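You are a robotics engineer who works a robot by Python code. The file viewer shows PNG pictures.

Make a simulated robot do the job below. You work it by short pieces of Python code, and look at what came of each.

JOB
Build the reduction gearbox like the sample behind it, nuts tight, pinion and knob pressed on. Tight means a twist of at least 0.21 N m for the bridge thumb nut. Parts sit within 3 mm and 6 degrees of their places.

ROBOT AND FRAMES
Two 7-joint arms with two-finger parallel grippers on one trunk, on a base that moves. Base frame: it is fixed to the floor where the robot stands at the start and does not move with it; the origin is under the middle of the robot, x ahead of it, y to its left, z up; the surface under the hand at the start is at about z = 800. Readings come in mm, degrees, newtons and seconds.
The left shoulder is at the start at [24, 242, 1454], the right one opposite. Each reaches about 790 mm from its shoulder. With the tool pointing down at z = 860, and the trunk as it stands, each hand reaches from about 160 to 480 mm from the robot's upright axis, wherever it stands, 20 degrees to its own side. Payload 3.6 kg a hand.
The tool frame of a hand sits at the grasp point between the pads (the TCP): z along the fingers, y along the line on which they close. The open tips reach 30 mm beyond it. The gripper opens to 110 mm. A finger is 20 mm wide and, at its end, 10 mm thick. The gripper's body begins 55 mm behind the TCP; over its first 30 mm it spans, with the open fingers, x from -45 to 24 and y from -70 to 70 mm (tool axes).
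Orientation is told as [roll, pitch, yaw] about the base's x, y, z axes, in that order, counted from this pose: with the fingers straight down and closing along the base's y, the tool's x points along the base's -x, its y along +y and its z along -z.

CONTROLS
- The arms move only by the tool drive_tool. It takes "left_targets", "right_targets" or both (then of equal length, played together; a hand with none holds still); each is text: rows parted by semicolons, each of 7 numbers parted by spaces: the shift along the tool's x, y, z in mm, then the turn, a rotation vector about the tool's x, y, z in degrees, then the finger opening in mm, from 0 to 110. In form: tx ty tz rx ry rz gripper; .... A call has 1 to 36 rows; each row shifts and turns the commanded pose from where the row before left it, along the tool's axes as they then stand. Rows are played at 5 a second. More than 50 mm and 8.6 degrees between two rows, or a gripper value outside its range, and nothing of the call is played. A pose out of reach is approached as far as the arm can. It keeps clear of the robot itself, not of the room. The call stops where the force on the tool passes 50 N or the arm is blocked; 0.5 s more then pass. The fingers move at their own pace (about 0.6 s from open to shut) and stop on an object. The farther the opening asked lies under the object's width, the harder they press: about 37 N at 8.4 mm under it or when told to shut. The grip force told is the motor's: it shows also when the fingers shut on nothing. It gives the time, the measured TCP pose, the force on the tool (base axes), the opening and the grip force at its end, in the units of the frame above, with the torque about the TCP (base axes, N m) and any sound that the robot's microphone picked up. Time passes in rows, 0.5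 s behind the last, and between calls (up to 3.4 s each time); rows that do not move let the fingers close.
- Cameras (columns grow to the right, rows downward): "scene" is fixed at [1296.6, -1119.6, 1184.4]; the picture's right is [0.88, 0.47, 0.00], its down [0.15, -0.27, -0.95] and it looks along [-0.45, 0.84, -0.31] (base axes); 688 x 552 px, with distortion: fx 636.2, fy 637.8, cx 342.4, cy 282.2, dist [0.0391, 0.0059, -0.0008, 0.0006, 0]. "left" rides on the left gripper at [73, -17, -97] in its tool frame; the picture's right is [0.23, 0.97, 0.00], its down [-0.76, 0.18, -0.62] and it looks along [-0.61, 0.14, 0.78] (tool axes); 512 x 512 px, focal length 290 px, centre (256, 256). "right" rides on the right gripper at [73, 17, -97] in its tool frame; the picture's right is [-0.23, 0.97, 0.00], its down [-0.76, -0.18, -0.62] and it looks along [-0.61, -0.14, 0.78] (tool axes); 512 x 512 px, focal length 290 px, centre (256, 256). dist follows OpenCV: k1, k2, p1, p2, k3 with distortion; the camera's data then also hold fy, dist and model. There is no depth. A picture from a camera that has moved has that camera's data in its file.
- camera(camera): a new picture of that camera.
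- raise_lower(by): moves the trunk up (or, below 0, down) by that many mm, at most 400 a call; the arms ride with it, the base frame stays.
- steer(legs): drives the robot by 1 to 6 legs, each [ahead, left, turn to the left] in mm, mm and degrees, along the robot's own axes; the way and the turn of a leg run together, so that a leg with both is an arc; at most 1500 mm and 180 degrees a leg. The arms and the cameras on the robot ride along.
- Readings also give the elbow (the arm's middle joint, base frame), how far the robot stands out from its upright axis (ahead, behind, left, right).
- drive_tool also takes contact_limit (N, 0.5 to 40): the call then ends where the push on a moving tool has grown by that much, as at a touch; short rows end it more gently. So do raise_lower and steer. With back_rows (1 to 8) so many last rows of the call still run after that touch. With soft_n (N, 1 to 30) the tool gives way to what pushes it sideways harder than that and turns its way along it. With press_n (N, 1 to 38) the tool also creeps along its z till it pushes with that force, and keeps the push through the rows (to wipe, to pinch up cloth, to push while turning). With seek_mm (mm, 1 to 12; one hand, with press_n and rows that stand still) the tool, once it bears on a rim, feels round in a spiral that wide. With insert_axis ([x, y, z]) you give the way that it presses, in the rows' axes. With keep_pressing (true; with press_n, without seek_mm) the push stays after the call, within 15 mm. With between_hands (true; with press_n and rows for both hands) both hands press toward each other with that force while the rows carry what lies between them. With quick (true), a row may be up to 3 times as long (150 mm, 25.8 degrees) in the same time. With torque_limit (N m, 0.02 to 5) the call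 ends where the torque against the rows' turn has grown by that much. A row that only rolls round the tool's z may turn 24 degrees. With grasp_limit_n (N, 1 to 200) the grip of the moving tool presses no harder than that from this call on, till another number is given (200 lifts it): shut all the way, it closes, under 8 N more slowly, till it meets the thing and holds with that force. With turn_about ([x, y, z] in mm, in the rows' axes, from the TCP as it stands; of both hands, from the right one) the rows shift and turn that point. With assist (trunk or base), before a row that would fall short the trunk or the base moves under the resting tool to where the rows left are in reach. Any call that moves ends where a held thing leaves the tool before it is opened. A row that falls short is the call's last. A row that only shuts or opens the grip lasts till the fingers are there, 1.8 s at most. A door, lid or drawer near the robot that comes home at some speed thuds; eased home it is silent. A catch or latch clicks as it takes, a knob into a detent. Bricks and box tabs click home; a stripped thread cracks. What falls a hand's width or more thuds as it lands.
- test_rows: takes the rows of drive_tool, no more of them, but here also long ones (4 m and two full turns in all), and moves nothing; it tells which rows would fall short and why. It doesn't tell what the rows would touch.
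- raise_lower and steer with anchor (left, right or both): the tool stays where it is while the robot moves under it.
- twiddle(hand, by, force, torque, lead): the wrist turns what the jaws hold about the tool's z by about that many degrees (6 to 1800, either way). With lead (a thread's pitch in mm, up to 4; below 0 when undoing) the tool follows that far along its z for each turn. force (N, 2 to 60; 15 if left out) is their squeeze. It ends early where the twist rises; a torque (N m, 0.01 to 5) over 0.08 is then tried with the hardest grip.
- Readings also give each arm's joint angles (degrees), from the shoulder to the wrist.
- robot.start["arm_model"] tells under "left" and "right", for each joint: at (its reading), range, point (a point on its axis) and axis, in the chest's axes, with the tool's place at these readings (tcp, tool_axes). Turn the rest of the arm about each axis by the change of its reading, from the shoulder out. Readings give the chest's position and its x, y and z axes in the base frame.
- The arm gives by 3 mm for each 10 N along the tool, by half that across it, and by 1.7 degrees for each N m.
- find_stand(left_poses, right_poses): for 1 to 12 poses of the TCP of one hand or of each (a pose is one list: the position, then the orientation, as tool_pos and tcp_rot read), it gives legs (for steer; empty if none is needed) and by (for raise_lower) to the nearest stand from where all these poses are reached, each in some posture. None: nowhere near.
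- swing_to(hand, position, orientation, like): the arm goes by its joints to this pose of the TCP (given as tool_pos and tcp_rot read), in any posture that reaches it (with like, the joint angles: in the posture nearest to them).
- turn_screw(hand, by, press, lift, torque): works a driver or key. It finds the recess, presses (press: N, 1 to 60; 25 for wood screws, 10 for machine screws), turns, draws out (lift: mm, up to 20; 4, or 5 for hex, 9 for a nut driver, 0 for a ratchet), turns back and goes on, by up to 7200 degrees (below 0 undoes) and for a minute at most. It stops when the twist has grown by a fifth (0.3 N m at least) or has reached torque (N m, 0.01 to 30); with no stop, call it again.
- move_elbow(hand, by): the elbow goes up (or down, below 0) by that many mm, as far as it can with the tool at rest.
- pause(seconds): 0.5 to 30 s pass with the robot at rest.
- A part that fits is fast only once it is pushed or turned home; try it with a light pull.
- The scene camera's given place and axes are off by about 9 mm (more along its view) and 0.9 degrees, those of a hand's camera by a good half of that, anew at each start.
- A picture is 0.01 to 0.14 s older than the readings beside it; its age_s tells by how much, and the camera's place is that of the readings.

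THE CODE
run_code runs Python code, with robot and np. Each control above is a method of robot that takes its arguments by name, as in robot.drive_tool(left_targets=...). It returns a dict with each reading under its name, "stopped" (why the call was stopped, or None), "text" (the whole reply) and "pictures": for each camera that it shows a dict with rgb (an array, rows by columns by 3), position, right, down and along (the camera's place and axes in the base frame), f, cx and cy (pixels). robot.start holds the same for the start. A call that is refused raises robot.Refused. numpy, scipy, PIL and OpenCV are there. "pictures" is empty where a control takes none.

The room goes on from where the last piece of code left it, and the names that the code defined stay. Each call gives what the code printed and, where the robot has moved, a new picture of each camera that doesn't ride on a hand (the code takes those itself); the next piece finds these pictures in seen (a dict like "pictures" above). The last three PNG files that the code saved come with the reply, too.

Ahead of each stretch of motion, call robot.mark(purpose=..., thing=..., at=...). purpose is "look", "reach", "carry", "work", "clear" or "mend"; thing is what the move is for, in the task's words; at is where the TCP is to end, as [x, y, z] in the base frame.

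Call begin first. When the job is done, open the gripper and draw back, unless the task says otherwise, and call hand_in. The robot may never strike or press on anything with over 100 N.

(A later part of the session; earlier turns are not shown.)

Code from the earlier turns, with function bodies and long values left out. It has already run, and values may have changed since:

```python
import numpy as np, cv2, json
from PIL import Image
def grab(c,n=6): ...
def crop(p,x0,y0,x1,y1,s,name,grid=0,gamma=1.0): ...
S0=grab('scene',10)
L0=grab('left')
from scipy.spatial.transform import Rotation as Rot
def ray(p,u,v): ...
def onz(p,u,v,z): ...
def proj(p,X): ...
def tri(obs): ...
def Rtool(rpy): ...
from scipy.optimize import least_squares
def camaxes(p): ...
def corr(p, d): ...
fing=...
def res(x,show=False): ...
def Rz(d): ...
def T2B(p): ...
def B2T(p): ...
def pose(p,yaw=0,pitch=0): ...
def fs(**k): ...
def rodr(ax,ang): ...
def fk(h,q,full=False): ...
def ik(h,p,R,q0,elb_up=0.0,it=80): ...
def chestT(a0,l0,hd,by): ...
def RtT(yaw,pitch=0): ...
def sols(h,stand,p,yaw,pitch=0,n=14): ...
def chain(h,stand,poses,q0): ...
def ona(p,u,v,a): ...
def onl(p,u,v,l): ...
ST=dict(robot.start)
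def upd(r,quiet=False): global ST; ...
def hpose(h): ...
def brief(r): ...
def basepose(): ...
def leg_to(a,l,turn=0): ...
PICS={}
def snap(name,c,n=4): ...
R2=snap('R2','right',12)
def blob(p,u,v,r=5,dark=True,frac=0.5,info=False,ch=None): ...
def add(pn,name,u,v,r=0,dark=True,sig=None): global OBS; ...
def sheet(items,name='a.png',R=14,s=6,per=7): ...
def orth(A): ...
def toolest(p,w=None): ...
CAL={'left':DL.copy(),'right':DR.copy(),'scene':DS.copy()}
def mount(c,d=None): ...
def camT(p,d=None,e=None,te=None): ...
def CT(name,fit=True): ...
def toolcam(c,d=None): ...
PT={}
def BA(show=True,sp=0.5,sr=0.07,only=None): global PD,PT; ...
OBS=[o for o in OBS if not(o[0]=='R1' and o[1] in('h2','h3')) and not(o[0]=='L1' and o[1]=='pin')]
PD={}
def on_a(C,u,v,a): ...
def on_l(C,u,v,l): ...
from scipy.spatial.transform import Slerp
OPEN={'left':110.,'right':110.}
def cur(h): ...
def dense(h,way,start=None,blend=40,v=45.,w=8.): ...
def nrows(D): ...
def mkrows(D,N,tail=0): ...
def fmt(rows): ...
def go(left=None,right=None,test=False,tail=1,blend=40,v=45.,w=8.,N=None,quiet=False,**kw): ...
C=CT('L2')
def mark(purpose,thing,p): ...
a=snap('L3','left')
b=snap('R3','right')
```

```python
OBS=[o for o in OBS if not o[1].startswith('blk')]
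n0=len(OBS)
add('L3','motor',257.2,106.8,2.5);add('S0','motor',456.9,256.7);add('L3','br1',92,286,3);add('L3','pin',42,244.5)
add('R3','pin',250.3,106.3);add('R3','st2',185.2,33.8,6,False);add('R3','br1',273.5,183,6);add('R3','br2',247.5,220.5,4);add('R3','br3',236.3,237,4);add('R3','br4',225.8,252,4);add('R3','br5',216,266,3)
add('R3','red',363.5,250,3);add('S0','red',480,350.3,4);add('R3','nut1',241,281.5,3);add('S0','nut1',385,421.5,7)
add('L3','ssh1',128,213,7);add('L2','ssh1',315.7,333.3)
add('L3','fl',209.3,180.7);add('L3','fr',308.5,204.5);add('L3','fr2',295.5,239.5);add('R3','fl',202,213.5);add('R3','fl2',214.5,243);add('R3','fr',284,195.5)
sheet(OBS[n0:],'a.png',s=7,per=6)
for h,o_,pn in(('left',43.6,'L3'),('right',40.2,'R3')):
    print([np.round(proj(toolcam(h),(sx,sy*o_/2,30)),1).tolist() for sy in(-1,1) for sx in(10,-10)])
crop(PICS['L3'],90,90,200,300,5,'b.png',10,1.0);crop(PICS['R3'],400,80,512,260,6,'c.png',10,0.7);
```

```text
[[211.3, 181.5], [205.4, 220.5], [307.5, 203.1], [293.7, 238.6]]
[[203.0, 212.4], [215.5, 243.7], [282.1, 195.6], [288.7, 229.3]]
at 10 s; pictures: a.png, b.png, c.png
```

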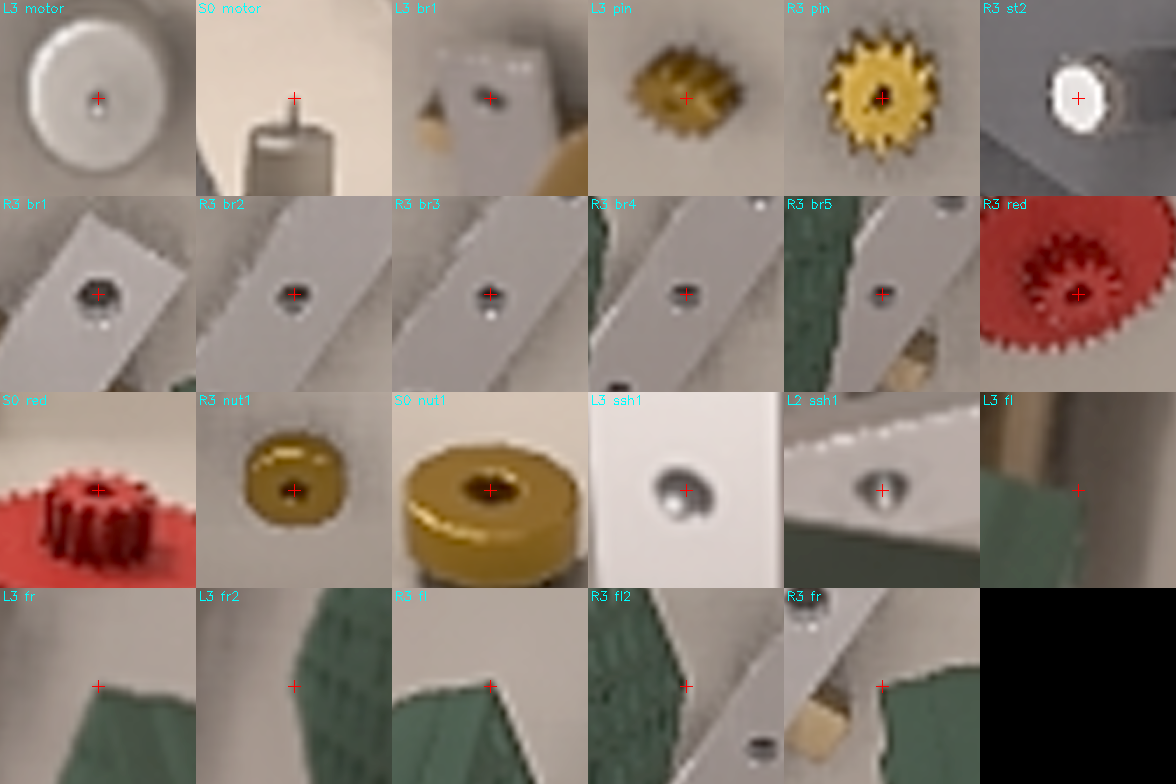

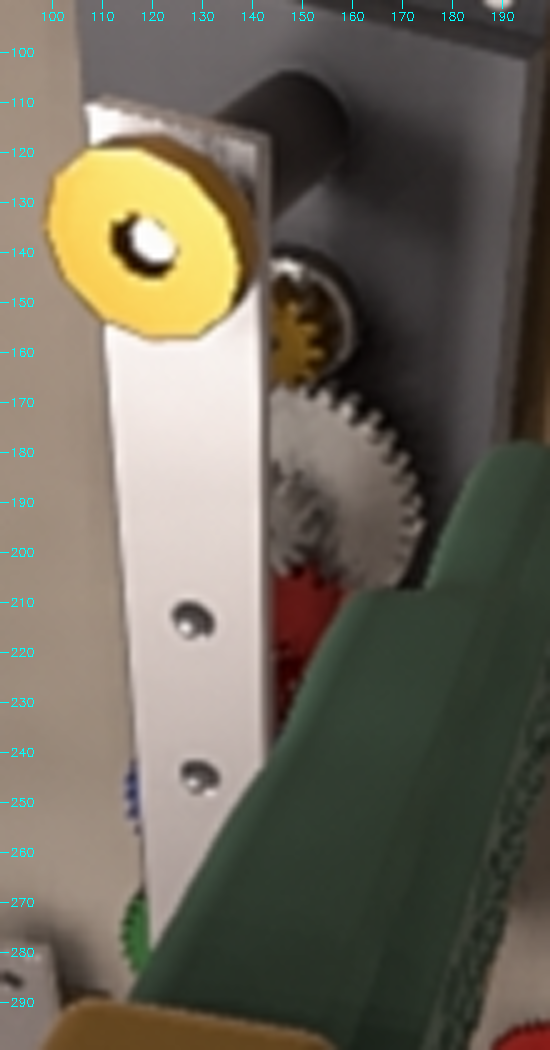

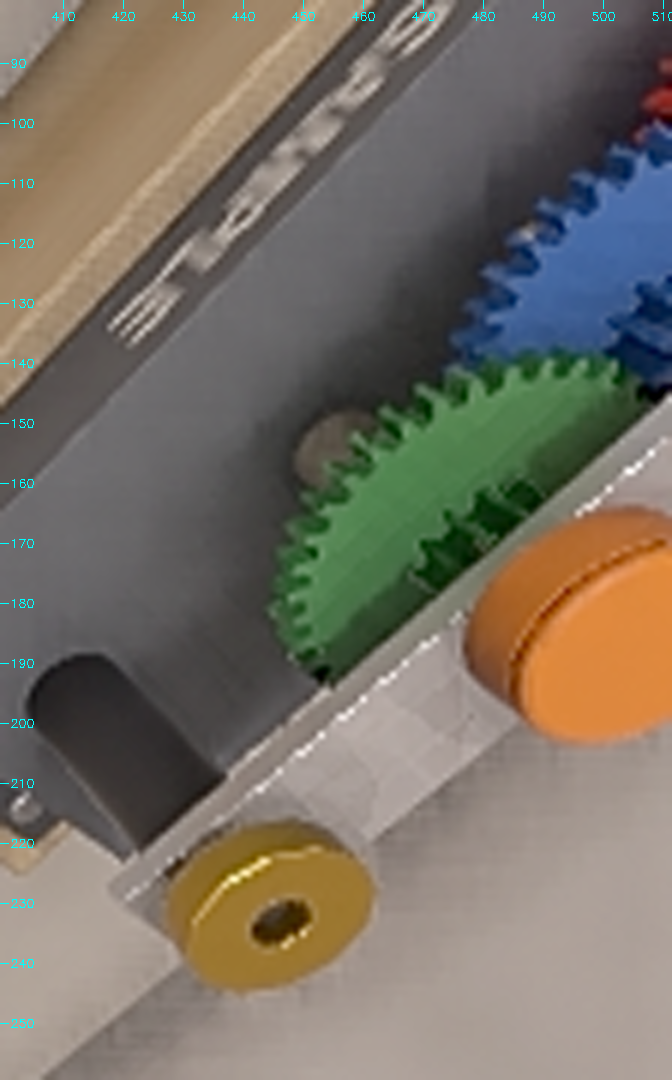

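```python
OBS=[o for o in OBS if o[1] not in('fl','fr','fl2','fr2','ssh1') and not(o[0]=='L3' and o[1]=='pin')]
add('L3','motor',257.1,108.0)
FOBS=[(h,np.sign(q[0]),np.sign(q[1]),abs(q[1])*2,uv) for h in fing for q,uv in fing[h]]
FOBS+=[('left',1,-1,43.6,(209.6,181.6)),('left',1,1,43.6,(308.5,204.5)),('left',-1,1,43.6,(295.5,238.5)),('right',1,-1,40.2,(202,213.2)),('right',-1,-1,40.2,(214.3,242.5)),('right',1,1,40.2,(284,195.9))]
def fitfinger():
    def f(x):
        return np.concatenate([proj(toolcam(h,x[2+(0 if h=='left' else 6):][:6]),(sx*x[0],sy*(o/2+x[1]),30))-uv for h,sx,sy,o,uv in FOBS]+[(x[2:]-np.r_[CAL['left'],CAL['right']])/np.array([5,5,5,.1,.1,.1]*2)])
    s=least_squares(f,np.r_[10,0,CAL['left'],CAL['right']]);print(np.round(s.x,2).tolist(),s.fun[:2*len(FOBS)]);return s.x[:2]
wx,dy=fitfinger()
TOBS=[(h,np.array([sx*wx,sy*(o/2+dy),30]),uv,0.6) for h,sx,sy,o,uv in FOBS]
for WC in(0,1,0.5): BA(WC==0.5)
```

```text
[9.69, 1.04, 0.84, 0.59, 10.52, 0.26, -0.14, -0.56, 4.09, -3.5, -4.96, -0.43, 0.22, 0.2] [-0.1 -0.1 -0.   0.9  0.3 -0.6 -0.2  0.1  0.4  0.1 -0.2  0.5  0.1  0.5  0.1 -1.5  0.1  0.4  0.1 -0.3 -0.2 -0.5  0.1  0.  -0.2  0.5 -0.2  0. ]
cost 16.6 {'left': [1.32, 1.16, 10.42, 0.49, -0.3, -0.61], 'right': [4.88, -3.39, -4.7, -0.39, -0.05, 0.12], 'scene': [-1.3, 2.74, 1.74, -0.76, 0.5, 0.55]}
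cost 17.1 {'left': [0.78, 0.94, 10.6, 0.41, -0.1, -0.6], 'right': [4.25, -3.28, -5.13, -0.37, 0.17, 0.17], 'scene': [0.74, 4.65, 0.52, -0.64, 0.42, 0.24]}
cost 15.3 {'left': [1.05, 1.04, 10.51, 0.45, -0.2, -0.6], 'right': [4.57, -3.34, -4.92, -0.38, 0.06, 0.14], 'scene': [-0.29, 3.7, 1.13, -0.7, 0.46, 0.4]}
S0 rms 0.09 [] 
L0 rms 0.03 [] [-0.2, 0.1, -0.14, 0.01, 0.02, -0.01]
R0 rms 0.04 [] [0.02, -0.12, 0.03, -0.0, -0.0, -0.02]
L1 rms 0.07 [] [0.07, -0.15, 0.11, -0.01, -0.01, -0.0]
R1 rms 0.19 [] [-0.0, -0.01, 0.12, 0.0, -0.01, 0.0]
L2 rms 0.13 [] [-0.08, 0.08, -0.01, 0.0, 0.0, -0.01]
R2 rms 0.16 [] [0.07, 0.09, -0.42, 0.03, 0.02, 0.02]
L3 rms 0.03 [] [0.02, -0.04, 0.04, -0.01, 0.0, 0.0]
R3 rms 0.09 [] [0.09, 0.04, 0.28, -0.03, -0.02, -0.03]
tool [ 0.  -0.2  0.1  1.4  0.5 -0.9 -0.4  0.5  0.7 -0.1 -0.3  0.6  0.2  0.6  0.2 -2.6  0.1  0.6  0.1 -0.4 -0.4 -0.7  0.  -0.1 -0.4  0.7 -0.5 -0.1]
big [ 469.7 -479.5  825.7]; h1 [ 470.2 -516.   825.3]; h2 [ 470.2 -552.   825.3]; h3 [ 470.  -587.6  825.7]; h4 [ 470.  -623.5  825.7]; cream [ 369.4 -178.8  817.1]; bc1 [ 430.2 -425.   824.9]; bc2 [ 509.4 -425.1  825.1]; bc4 [ 510.  -698.6  824.6]; st2 [ 470.4 -679.6  898.5]; st1 [ 469.7 -444.2  898. ]; white [ 744.1 -853.9  817.2]; pin [ 552.1 -713.   812.6]; br6 [  630.7 -1012.6   819.5]; br5 [ 630.4 -956.7  819.4]; br4 [ 630.3 -920.9  819.3]; br3 [ 629.9 -884.6  819.1]; br2 [ 629.6 -848.9  819.1]; br1 [ 629.1 -777.6  818.8]; sp1 [ 524.9 -344.8  833.4]; sp2 [ 524.8 -256.7  842.4]; sp3 [ 565.1 -284.8  815.5]; sp4 [ 537.1 -210.7  824.3]; blackA [ 524.4 -168.4  863.8]; motor [ 848.1 -426.1  838.2]; red [ 824.1 -797.9  817.2]; nut1 [ 688.9 -972.4  812.4];
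at 10 s; pictures: none, as the robot has not moved
```

```python
r=upd(robot.raise_lower(by=-190))
print(ST['chest position'],ST['chest axes'],ST['trunk travel left (down, up)'],basepose())
a=snap('L4','left');b=snap('R4','right');print(a['off'],b['off'])
crop(a,0,0,512,400,2,'a.png',20);crop(b,0,0,512,400,2,'b.png',20);
```

```text
t 12.5 stopped: None
  left T [ 851.8 -424.3  910.7] rot [  0.   -0.2 -90.2] F [-0.2 -0.6  0.6] M [0.01, -0.03, 0.03] open 43.6 g 0.0 q [47.0, 21.0, -6.3, 60.5, 66.2, -128.1, -15.1] elb [ 595.5 -296.8 1065.8]
  right T [ 555.4 -713.   910.8] rot [ -0.1   0.  -44.8] F [0.1 0.2 0.5] M [-0.02, -0.06, 0.0] open 40.2 g 0.1 q [88.1, 8.4, -111.3, 78.0, -114.7, 79.0, -120.6] elb [ 326.4 -848.6 1216.6]
[381.5, -310.0, 1265.6] [[0.9874, -0.1327, -0.0866], [0.1332, 0.9911, -0.0001], [0.0858, -0.0115, 0.9962]] [-377.0, 386.0] (np.float64(174.83418374829), np.float64(-429.1119296792728), -34.5)
[ 71.5 -17.6 -96. ] [ 73.2  15.8 -96.3]
at 12 s; pictures: scene, a.png, b.png
```

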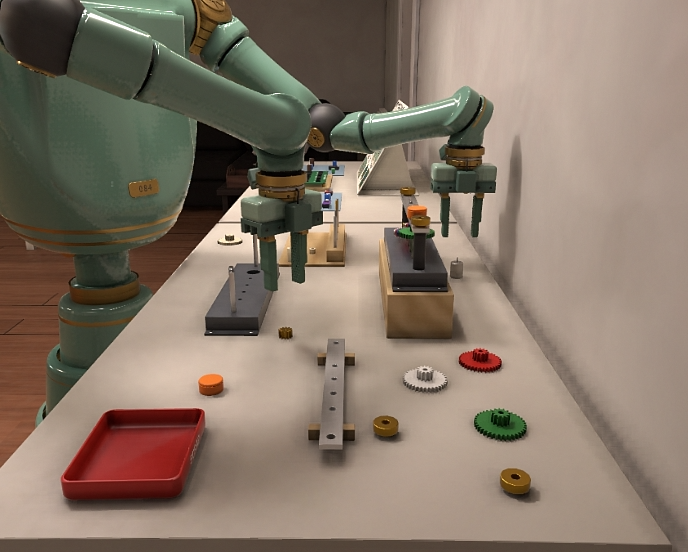

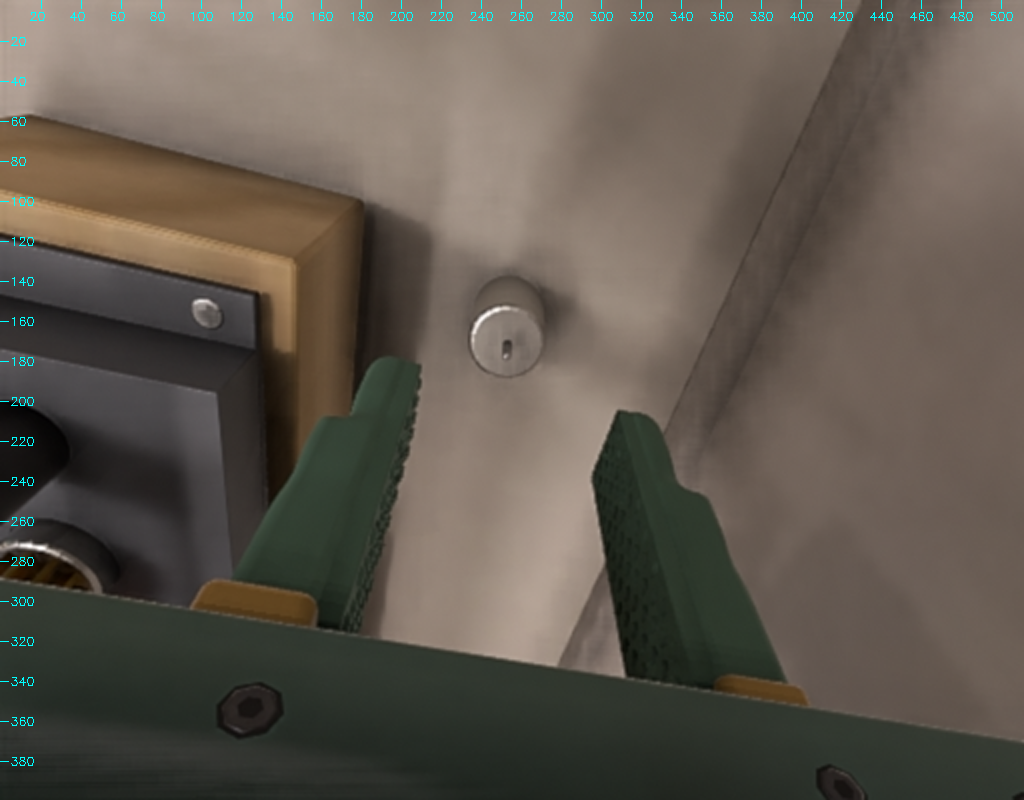

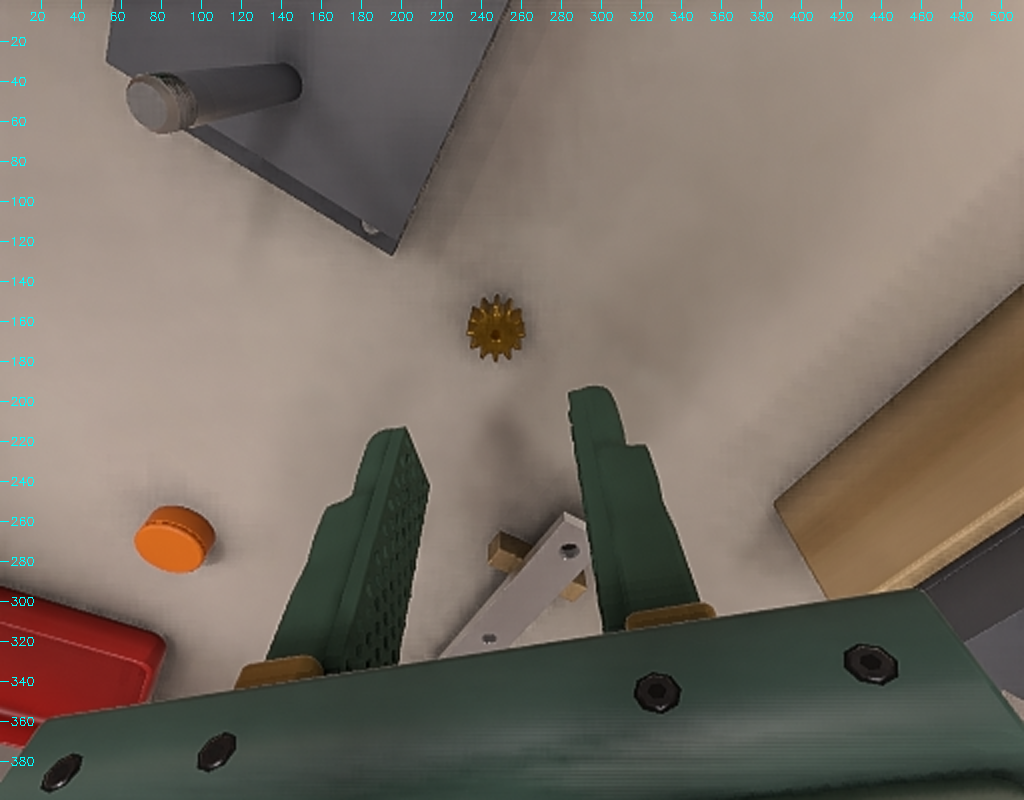

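```python
def circ(c,r,n=72,R=None):
    t=np.linspace(0,2*np.pi,n+1);d=np.stack([r*np.cos(t),r*np.sin(t),0*t],1)
    return np.array(c,float)+(d if R is None else d@R.T)
def view(C,cen,R=40,s=8,curves=(),pts_=(),name=None,gamma=0.8,grid=10,rgb=None,Rv=None):
    u,v=(proj(C,cen) if len(cen)==3 else cen);Rv=Rv or R
    x0,y0=int(round(u-R)),int(round(v-Rv));im=C['rgb'] if rgb is None else rgb
    M=np.array([[s,0,(0.5-x0)*s-0.5],[0,s,(0.5-y0)*s-0.5]],np.float32)
    a=cv2.warpAffine(im,M,(2*R*s,2*Rv*s),flags=cv2.INTER_CUBIC);a=np.ascontiguousarray((255*(a/255.)**gamma).astype(np.uint8))
    f=lambda uv:(np.atleast_2d(uv)-[x0,y0]+0.5)*s-0.5
    cols=[(255,0,0),(0,255,0),(0,120,255),(255,0,255),(255,255,0)]
    for i,cv_ in enumerate(curves):
        for q in f(proj(C,cv_)): cv2.circle(a,(int(round(q[0])),int(round(q[1]))),1,cols[i%5],-1)
    for q in pts_:
        q=f(proj(C,q) if len(q)==3 else q)[0];cv2.drawMarker(a,(int(round(q[0])),int(round(q[1]))),(255,0,0),cv2.MARKER_CROSS,10,1)
    if grid:
        for x in range((x0//grid+1)*grid,x0+2*R,grid):
            X=int((x-x0+0.5)*s);cv2.line(a,(X,0),(X,8),(0,255,255),1);cv2.putText(a,str(x),(X-12,20),0,0.4,(0,255,255),1)
        for y in range((y0//grid+1)*grid,y0+2*Rv,grid):
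            Y=int((y-y0+0.5)*s);cv2.line(a,(0,Y),(8,Y),(0,255,255),1);cv2.putText(a,str(y),(10,Y+4),0,0.4,(0,255,255),1)
    if name: Image.fromarray(a).save(name)
    return a
def save(name,*ims):
    H=max(i.shape[0] for i in ims);Image.fromarray(np.hstack([np.pad(i,((0,H-i.shape[0]),(0,0),(0,0))) for i in ims])).save(name)
C=CT('L4');m=PT['motor']
a=view(C,(253,163),36,8,[circ((m[0],m[1],829),12),circ((m[0],m[1],800),12)],[m])
C=CT('R4');m=PT['pin']
b=view(C,m,24,12,[circ(m,10.5),circ((m[0],m[1],800),10.5)],[m])
save('a.png',a,b)
save('b.png',view(C,PT['st2'],40,8,[circ(PT['st2'],3)],[PT['st2']]),view(C,PT['br1'],30,8,[circ(PT['br1'],4.5)],[PT['br1']]))
```

```text
at 12 s; pictures: a.png, b.png
```

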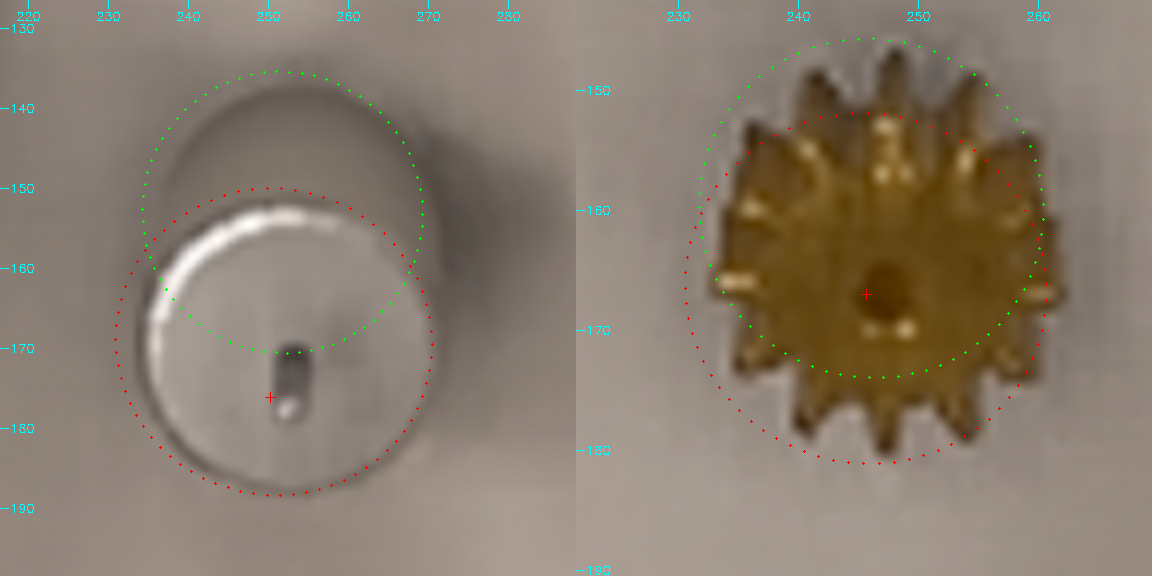

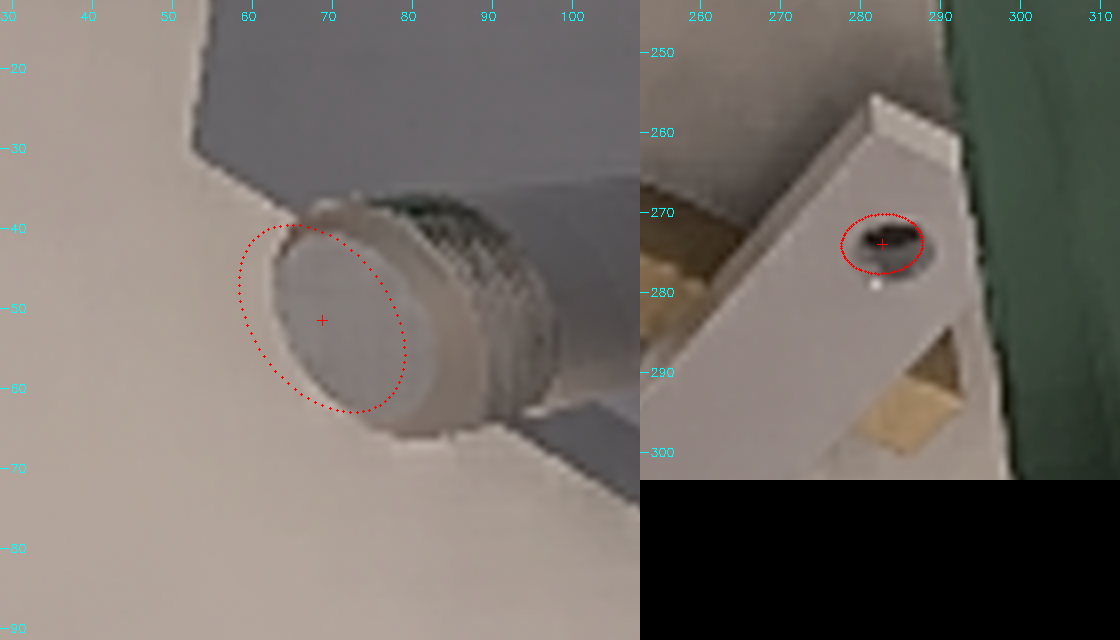

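```python
add('L4','motor',252.6,177.4,sig=0.4);add('R4','pin',247.3,166.8,sig=0.3);add('R4','st2',72.8,51.8,sig=0.6);add('R4','br1',284.5,275,sig=0.4);add('R4','br2',244.3,319,5);add('R4','bc3',52.6,30.3)
for WC in(0,1,0.5): BA(WC==0.5,only=['motor','pin','big','st1','st2','h1','h4'])
C=CT('L4');m=PT['motor']
a=view(C,(253,163),36,8,[circ((m[0],m[1],828),11.5),circ((m[0],m[1],800),11.5)],[m])
C=CT('R4');m=PT['pin']
b=view(C,m,24,12,[circ(m,10),circ((m[0],m[1],800),10)],[m])
save('a.png',a,b)
for uv in[(247.2,180.3),(262.3,167),(232.7,166.3),(254.3,179.3),(240.3,178.8)]:
    d=onz(C,*uv,m[2])-m;print(np.hypot(*d[:2]),np.degrees(np.arctan2(d[1],d[0]))%30)
```

```text
cost 21.9 {'left': [0.82, 0.74, 10.33, 0.31, -0.12, -0.55], 'right': [4.29, -3.59, -4.65, -0.47, 0.15, 0.19], 'scene': [0.32, 2.12, -0.3, -0.76, 0.49, 0.41]}
cost 19.1 {'left': [0.6, 0.7, 10.56, 0.31, -0.04, -0.56], 'right': [3.95, -3.34, -5.12, -0.4, 0.27, 0.21], 'scene': [1.0, 4.15, -0.25, -0.64, 0.43, 0.16]}
cost 18.2 {'left': [0.71, 0.71, 10.44, 0.31, -0.08, -0.55], 'right': [4.12, -3.47, -4.88, -0.44, 0.21, 0.2], 'scene': [0.67, 3.16, -0.27, -0.7, 0.46, 0.28]}
S0 rms 0.12 [] 
L0 rms 0.03 [] [-0.18, 0.09, -0.04, 0.01, 0.01, -0.01]
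R0 rms 0.04 [] [0.04, -0.15, -0.01, -0.01, -0.0, -0.02]
L1 rms 0.07 [] [0.11, -0.09, 0.12, -0.01, -0.01, 0.0]
R1 rms 0.14 [] [-0.06, -0.02, 0.02, -0.0, 0.0, 0.0]
L2 rms 0.15 [] [-0.05, 0.13, -0.01, 0.01, 0.0, -0.01]
R2 rms 0.15 [] [0.22, 0.14, -0.36, 0.03, 0.01, 0.03]
L3 rms 0.20 [] [0.17, 0.04, 0.03, 0.0, -0.01, -0.01]
R3 rms 0.15 [] [0.28, 0.2, 0.46, -0.03, -0.04, -0.03]
L4 rms 0.06 [] [-0.24, -0.02, -0.01, -0.0, 0.01, -0.0]
R4 rms 0.10 [] [-0.3, -0.31, -0.17, 0.01, 0.02, -0.01]
tool [-0.  -0.1  0.   1.6  0.4 -1.  -0.6  0.3  0.5 -0.  -0.5  0.7  0.3  0.5  0.2 -2.7  0.3  0.7  0.1 -0.4 -0.3 -0.8  0.1 -0.1 -0.4  0.7 -0.3 -0.2]
big [ 470.4 -479.2  825.8]; h1 [ 470.9 -515.6  825.5]; h4 [ 470.7 -623.2  825.7]; st2 [ 471.2 -679.4  898.3]; st1 [ 470.1 -444.   898.2]; pin [ 552.8 -712.5  812.6]; motor [ 849.2 -426.2  839.4]; 
9.952340239200032 0.3829817329055203
10.443538200218429 1.4458282639611788
10.204058134195838 29.631506419955286
10.384007430771414 29.719633300784015
10.225484783609954 1.3912211011709985
at 12 s; pictures: a.png
```

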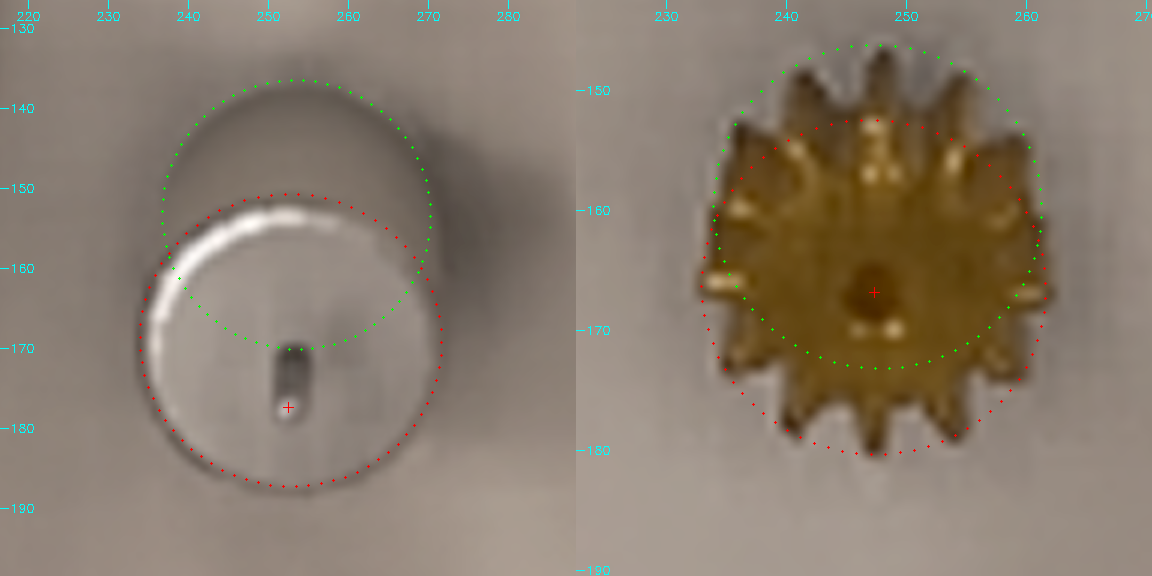

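```python
C=CT('L4');C3=CT('L3');C2=CT('L2')
print(tri([(C,107.7,196),(C3,195,101)]))
c=(750.7,-479.6)
save('a.png',view(C,(35,275),35,8,[circ((*c,895.8),11.5),circ((*c,903),11.5)]),view(C2,(341,284),22,12,[circ((*c,895.8),11.5),circ((*c,903),11.5),circ((*c,917),10.3)]))
save('b.png',view(C3,(150,152),25,10,[circ((*c,895.8),11.5),circ((*c,903),11.5),circ((*c,917),10.3)]))
```

```text
(array([ 790.7, -422.9,  895.8]), [0.43, 0.43])
at 12 s; pictures: a.png, b.png
```

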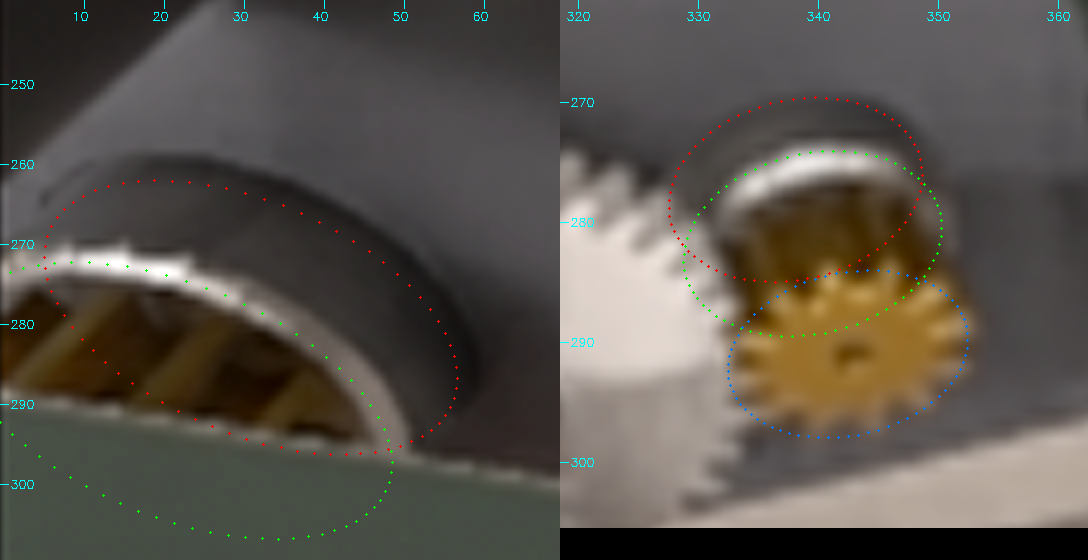

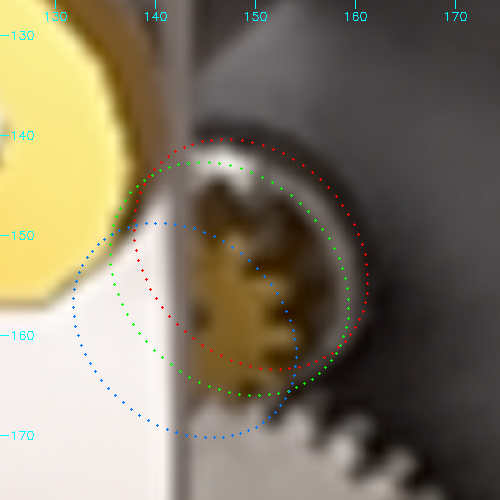

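```python
def rows_still(o,n): return fmt([[0]*6+[o]]*n)
def grip(h,o=0,limit=None,n=1,quiet=False):
    kw={h+'_targets':rows_still(o,n)}
    if limit: kw['grasp_limit_n']=limit
    r=robot.drive_tool(**kw);OPEN[h]=float(o);return upd(r,quiet)
def intool(C,u,v,zt):
    """point on the pixel's ray at tool z = zt, in the tool frame"""
    return onz(toolcam(C['cam']),u,v,zt)
go(left=[((849.2,-426.2,852),-90,36)],v=30)
a=snap('L5','left');C=CT('L5');m=PT['motor'];print('tool',C['t'],'motor in tool',C['R'].T@(m-C['t']))
view(C,m,70,6,[circ((m[0],m[1],828),11.5),circ((m[0],m[1],800.7),11.5)],[m],'a.png');
```

```text
rows 4 t 13.7 stopped: None
  left T [ 847.9 -426.4  850.8] rot [ -0.1   0.4 -89.6] F [ 0.2 -0.8  0.8] M [0.0, 0.01, 0.0] open 36.6 g 0.0 q [46.1, 20.7, -10.7, 51.3, 58.8, -111.9, -23.7] elb [ 591.6 -294.5 1059.4]
  right T [ 554.3 -714.4  909.7] rot [ -0.1   0.1 -44.8] F [-0.1 -0.4  0.5] M [0.02, -0.02, 0.02] open 40.2 g 0.1 q [88.0, 8.4, -111.3, 78.0, -114.8, 79.0, -120.6] elb [ 326.4 -848.6 1216.6]
  extra {"left joints allow a turn about the tool's z of": [150.0, -240.0]}
tool [ 847.5 -426.3  850.8] motor in tool [ 0.   1.7 11.5]
at 14 s; pictures: scene, a.png
```

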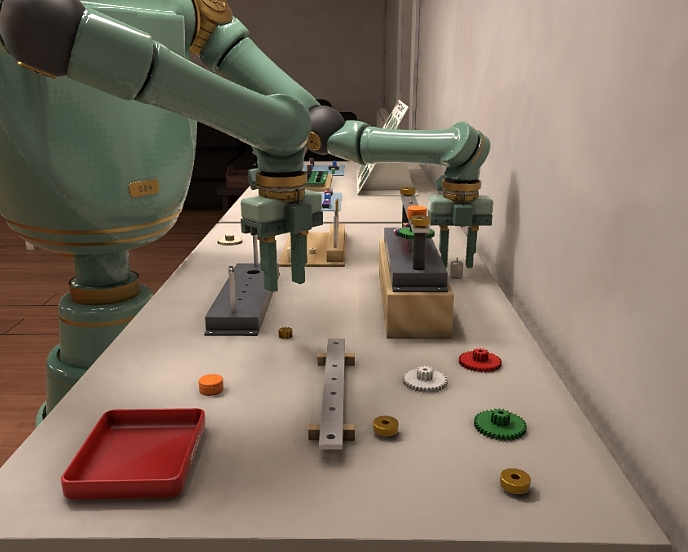

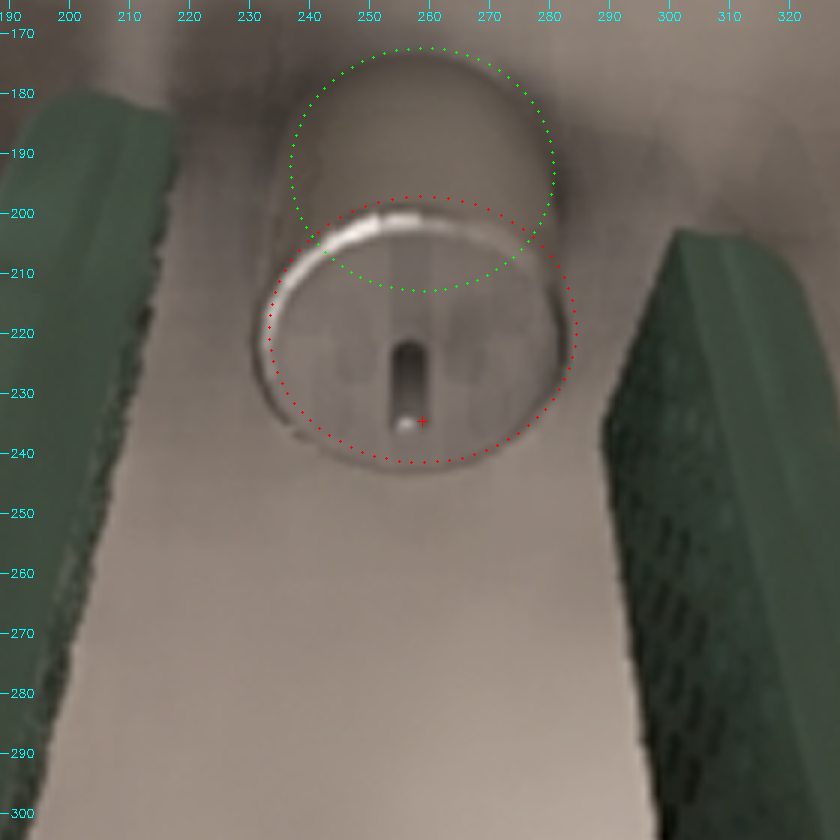

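```python
add('L5','motor',256.4,235.2,sig=0.5)
grip('left',0,30)
a=snap('L6','left');
if 19<ST['left_opening']<26:
    mark('carry','motor',(470.4,-479.3,856))
    way=[((848,-420,985),-90),((700,-375,1000),-90),((500,-470,950),-90),((470.4,-479.3,925),-90)]
    r=go(left=way,test=True,blend=60)
    if 'every row' in r['text']:
        go(left=way,blend=60)
        a=snap('L7','left');crop(a,0,0,512,400,2,'a.png',20)
save('b.png',view(CT('L6'),(255,205),60,5),view(CT('L7'),(255,205),60,5))
```

```text
t 14.5 stopped: None
  left T [ 849.2 -426.9  850.5] rot [ -0.2   0.4 -89.6] F [-0.5  0.3  0.8] M [-0.01, 0.04, 0.0] open 22.4 g 26.7 q [46.5, 20.6, -10.9, 50.6, 58.7, -111.7, -24.0] elb [ 592.9 -298.3 1061.6]
  right T [ 554.3 -714.3  909.6] rot [ -0.1   0.1 -44.8] F [-0.7  0.2  1.1] M [0.03, -0.0, -0.01] open 40.2 g 0.0 q [88.0, 8.4, -111.3, 78.0, -114.8, 79.0, -120.6] elb [ 326.4 -848.6 1216.6]
  extra {"left joints allow a turn about the tool's z of": [150.0, -240.0]}
14 every row is in reach
rows 14 t 17.7 stopped: None
  left T [ 468.9 -478.4  928.1] rot [  0.1  -0.2 -89.7] F [ 0.1  0.  -0.4] M [-0.03, -0.02, 0.03] open 22.4 g 27.3 q [37.4, 35.0, -65.4, 134.9, 101.5, -141.1, 81.0] elb [ 572.8 -219.  1040.2]
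  right T [ 554.2 -714.3  909.5] rot [ -0.1   0.1 -44.8] F [-0.4 -0.4 -0.8] M [-0.0, -0.02, -0.03] open 40.2 g 0.0 q [88.2, 8.4, -111.3, 78.1, -114.7, 79.1, -120.6] elb [ 323.9 -851.1 1214.9]
  extra {"left joints allow a turn about the tool's z of": [260.0, -90.0]}
at 18 s; pictures: scene, a.png, b.png
```

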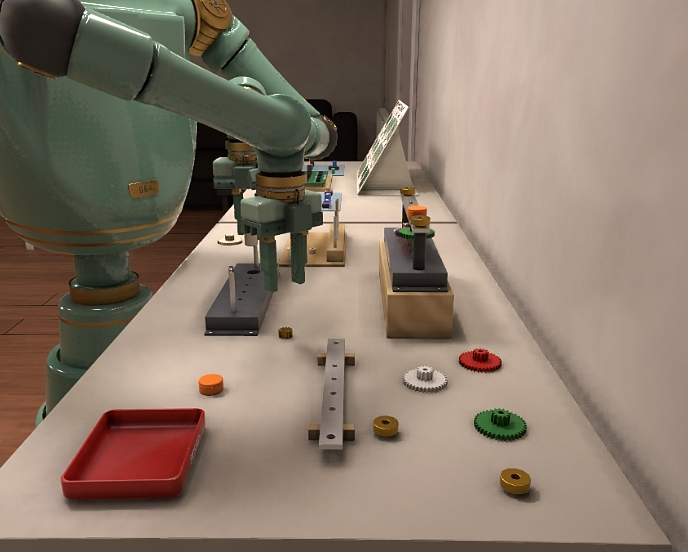

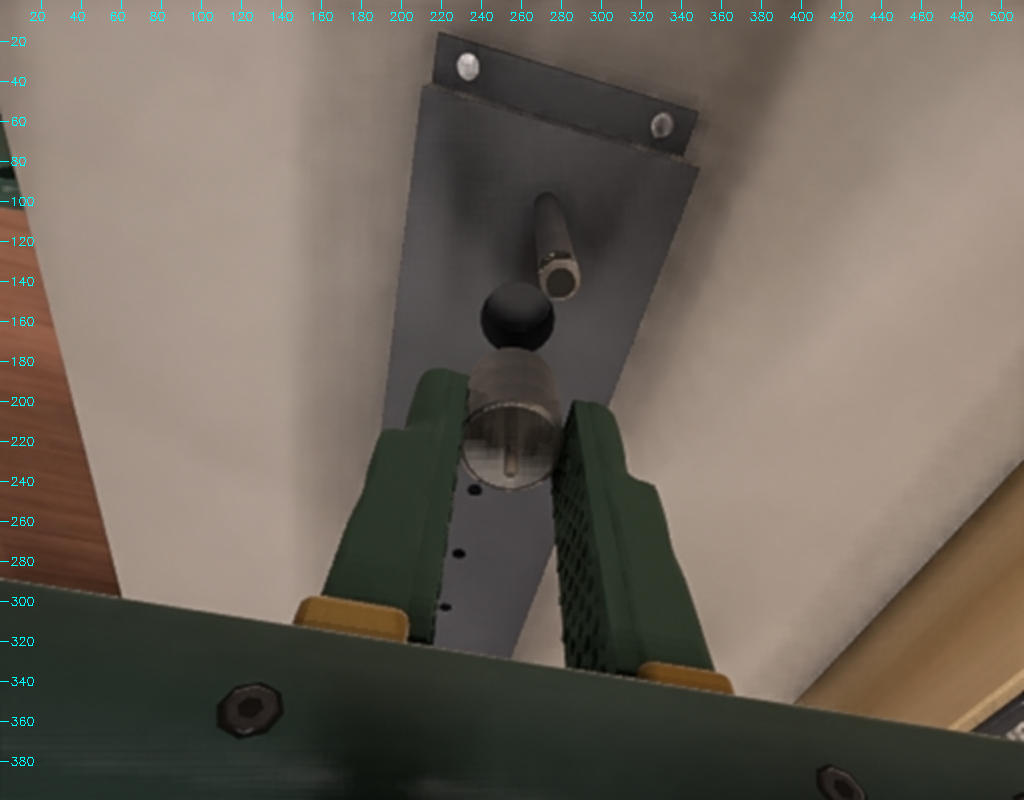

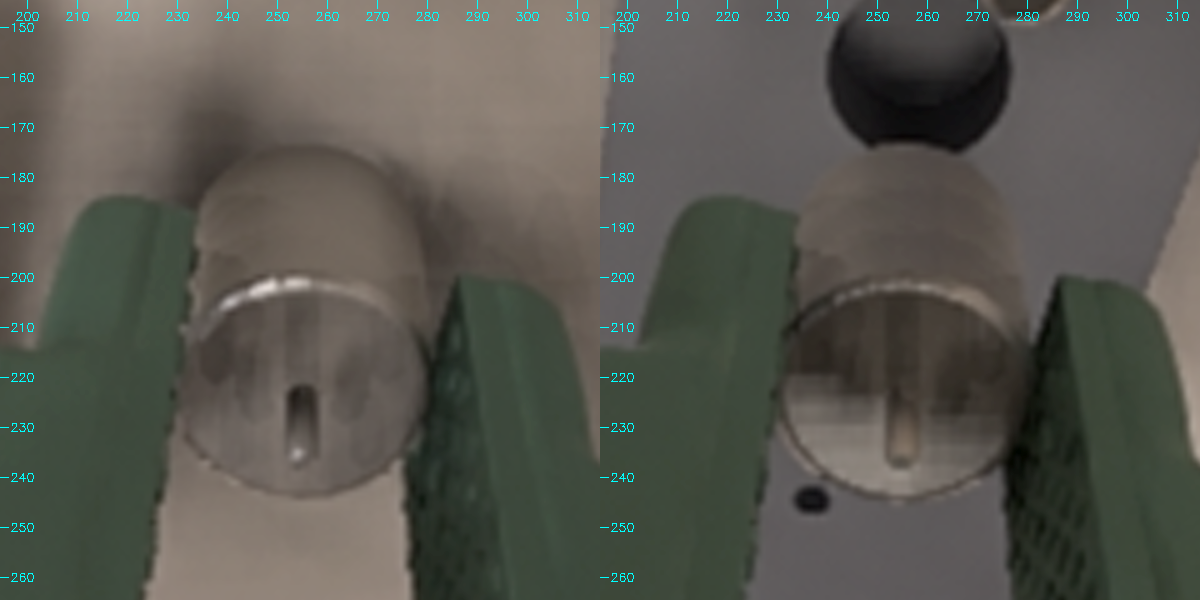

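```python
n0=len(OBS)
add('L7','h2',237,244.7,6);add('L7','h3',229,276,6);add('L7','h4',222.5,303,4);add('L7','st1',280.3,141.3,9.5);add('L7','bc1',211,41.7);add('L7','bc2',349.5,83.5)
sheet(OBS[n0:],'b.png',per=6,s=7)
for WC in(0,1,0.5): BA(WC==0.5,only=['motor','pin','big','st1','st2','h1','h2','h3','h4'])
C=CT('L7');TC=toolcam('left');TC['rgb']=C['rgb'];TC['cam']='left'
mt=onz(TC,254.9,236.0,11.4);print('motor tip in tool',mt)
pk=PT['big'].copy();print('pocket in tool',C['R'].T@(pk-C['t']),C['t'])
save('a.png',view(C,(257,160),30,10,[circ(pk,12.3)]),view(TC,(255,208),42,7,[circ((mt[0],mt[1],22.3),11.7),circ((mt[0],mt[1],50.3),11.7)],[mt]))
```

```text
cost 25.2 {'left': [0.97, 0.66, 10.34, 0.28, -0.17, -0.58], 'right': [4.3, -3.69, -4.75, -0.51, 0.15, 0.2], 'scene': [-0.12, 1.59, 0.88, -0.76, 0.5, 0.38]}
cost 22.2 {'left': [0.55, 0.68, 10.59, 0.3, -0.02, -0.58], 'right': [3.94, -3.33, -5.12, -0.4, 0.28, 0.22], 'scene': [0.98, 3.65, 0.19, -0.67, 0.43, 0.19]}
cost 20.8 {'left': [0.75, 0.67, 10.46, 0.29, -0.1, -0.58], 'right': [4.12, -3.52, -4.93, -0.46, 0.21, 0.21], 'scene': [0.45, 2.64, 0.53, -0.71, 0.46, 0.28]}
S0 rms 0.13 [] 
L0 rms 0.04 [] [-0.2, 0.09, -0.05, 0.01, 0.01, -0.01]
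R0 rms 0.09 [] [0.04, -0.12, 0.0, -0.01, -0.0, -0.02]
L1 rms 0.17 [] [0.15, -0.11, 0.22, 0.0, -0.01, -0.01]
R1 rms 0.16 [] [-0.06, 0.02, 0.04, 0.0, 0.0, 0.01]
L2 rms 0.15 [] [-0.09, 0.11, 0.0, 0.0, 0.01, -0.01]
R2 rms 0.15 [] [0.27, 0.18, -0.37, 0.04, 0.0, 0.03]
L3 rms 0.11 [] [0.06, 0.02, 0.01, 0.0, -0.0, -0.01]
R3 rms 0.15 [] [0.25, 0.21, 0.43, -0.03, -0.04, -0.03]
L4 rms 0.15 [] [-0.6, -0.17, 0.03, -0.0, 0.01, -0.0]
R4 rms 0.10 [] [-0.31, -0.36, -0.1, 0.0, 0.01, -0.01]
L5 rms 0.14 [] [0.48, 0.17, -0.04, 0.0, -0.0, 0.0]
L7 rms 0.09 [] [-0.02, -0.06, -0.15, -0.01, -0.0, 0.02]
tool [-0.1 -0.2  0.   1.5  0.4 -0.9 -0.5  0.3  0.6 -0.  -0.4  0.7  0.3  0.5  0.2 -2.8  0.3  0.7  0.2 -0.4 -0.3 -0.8  0.1 -0.1 -0.4  0.7 -0.4 -0.2]
big [ 470.4 -479.2  826. ]; h1 [ 470.9 -515.6  825.7]; h2 [ 470.8 -551.6  825.6]; h3 [ 470.8 -587.3  826. ]; h4 [ 470.7 -623.2  826. ]; st2 [ 471.2 -679.3  898.5]; st1 [ 470.7 -444.6  898.1]; pin [ 552.8 -712.5  813. ]; motor [ 848.8 -426.3  839.6]; 
motor tip in tool [-1.   0.2 11.4]
pocket in tool [ -0.4   1.2 101.1] [ 469.  -478.4  927.2]
at 18 s; pictures: b.png, a.png
```

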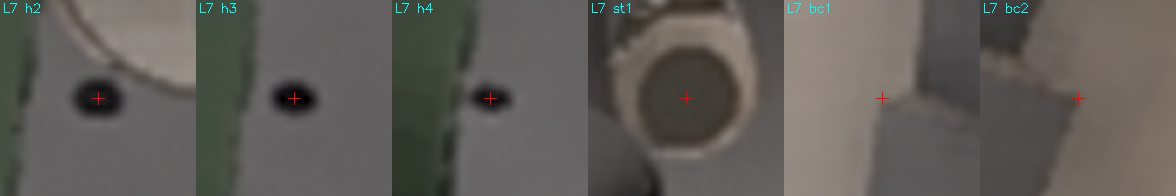

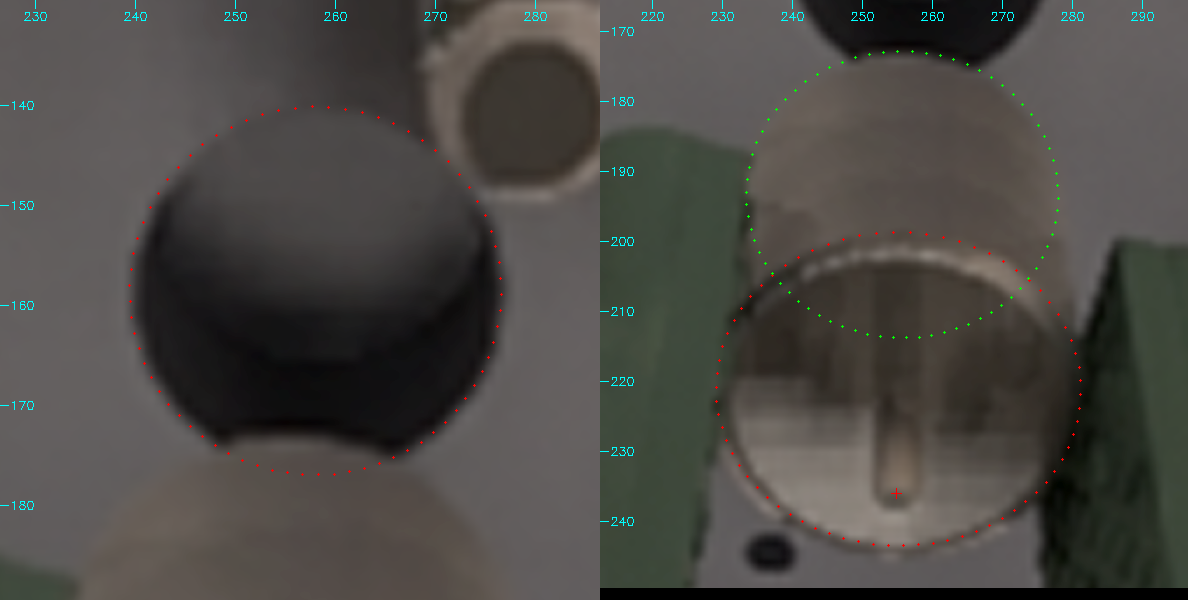

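```python
HELD={}
def sethold(h,Rg,p,zb):
    """Rg: tool axes when the part stood upright; p: a point on its axis (tool frame); zb: tool z of its bottom"""
    d=Rg.T@np.array([0,0,-1.]);p=np.array(p,float)
    HELD[h]=dict(d=d,b=p+d*(zb-p[2])/d[2])
def upright(h,yaw):
    R=RtT(yaw);d=R@HELD[h]['d'];ax=np.cross(d,[0,0,-1.]);return Rot.from_rotvec(ax).as_matrix()@R
def placepose(h,tgt,yaw):
    R=upright(h,yaw);return np.array(tgt,float)-R@HELD[h]['b'],R
def state(h,C,tgt):
    b=C['t']+C['R']@HELD[h]['b'];d=C['R']@HELD[h]['d']
    print('bottom',b,'err',np.round(b[:2]-np.array(tgt[:2]),2).tolist(),'tilt',np.round(np.degrees(d[:2]),2).tolist());return b
def refit(pn,obs,sp=0.6,sr=0.1):
    """pose of one picture from known points"""
    p=PICS[pn];te=toolest(p)
    def f(e):
        C=camT(p,None,e,te);return np.concatenate([(proj(C,PT[n] if isinstance(n,str) else n)-uv)/0.3 for n,uv in obs]+[e/([sp]*3+[sr]*3)])
    s=least_squares(f,np.zeros(6),loss='soft_l1',f_scale=2.);PD[pn]=s.x
    print(pn,'pose corr',np.round(s.x,2).tolist(),'res px',np.round(s.fun[:-6]*0.3,1).tolist());return CT(pn)
def findholes(pn,names,rmm=5.5,dark=True):
    C=CT(pn);out=[]
    for n in names:
        u,v=proj(C,PT[n]);r_=rmm*C['f']/((PT[n]-C['position'])@C['along'])
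        out.append((n,np.array(blob(PICS[pn],u,v,r_,dark))))
    return out
def gofrom(h,C,way,**kw):
    """as go, but starting from the pose fitted to a picture"""
    global cur
    c0=cur;cur=lambda hh:(C['t'],C['R']) if hh==h else c0(hh)
    try: return go(**{h:way},**kw)
    finally: cur=c0
sethold('left',CT('L6')['R'],mt,50.3)
PT['big']=np.array([470.6,-479.4,825.8])
t,R=placepose('left',(470.6,-479.4,830),-90)
gofrom('left',C,[(t,R)],v=25)
snap('L8','left');C=CT('L8');state('left',C,PT['big'])
view(C,(256,190),130,4,[circ(PT['big'],12.3)],[PT[n] for n in('h1','h2','h3','st1','bc1','bc2')],'a.png');
```

```text
rows 4 t 18.9 stopped: None
  left T [ 470.5 -479.2  877. ] rot [ -0.1   0.5 -90.2] F [ 0.5 -0.9  0.2] M [-0.01, -0.02, -0.03] open 22.4 g 26.6 q [27.4, 33.2, -61.6, 128.3, 87.4, -135.1, 67.0] elb [ 536.1 -201.9 1012.5]
  right T [ 554.2 -714.4  909.6] rot [ -0.1   0.1 -44.8] F [-1.1  0.   0. ] M [0.0, -0.01, -0.02] open 40.2 g 0.0 q [88.3, 8.5, -111.2, 78.3, -114.7, 79.2, -120.5] elb [ 326.5 -850.9 1214.5]
  extra {"left joints allow a turn about the tool's z of": [240.0, -100.0]}
bottom [ 471.  -479.4  827.6] err [0.41, 0.0] tilt [0.05, 0.07]
at 19 s; pictures: scene, a.png
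```

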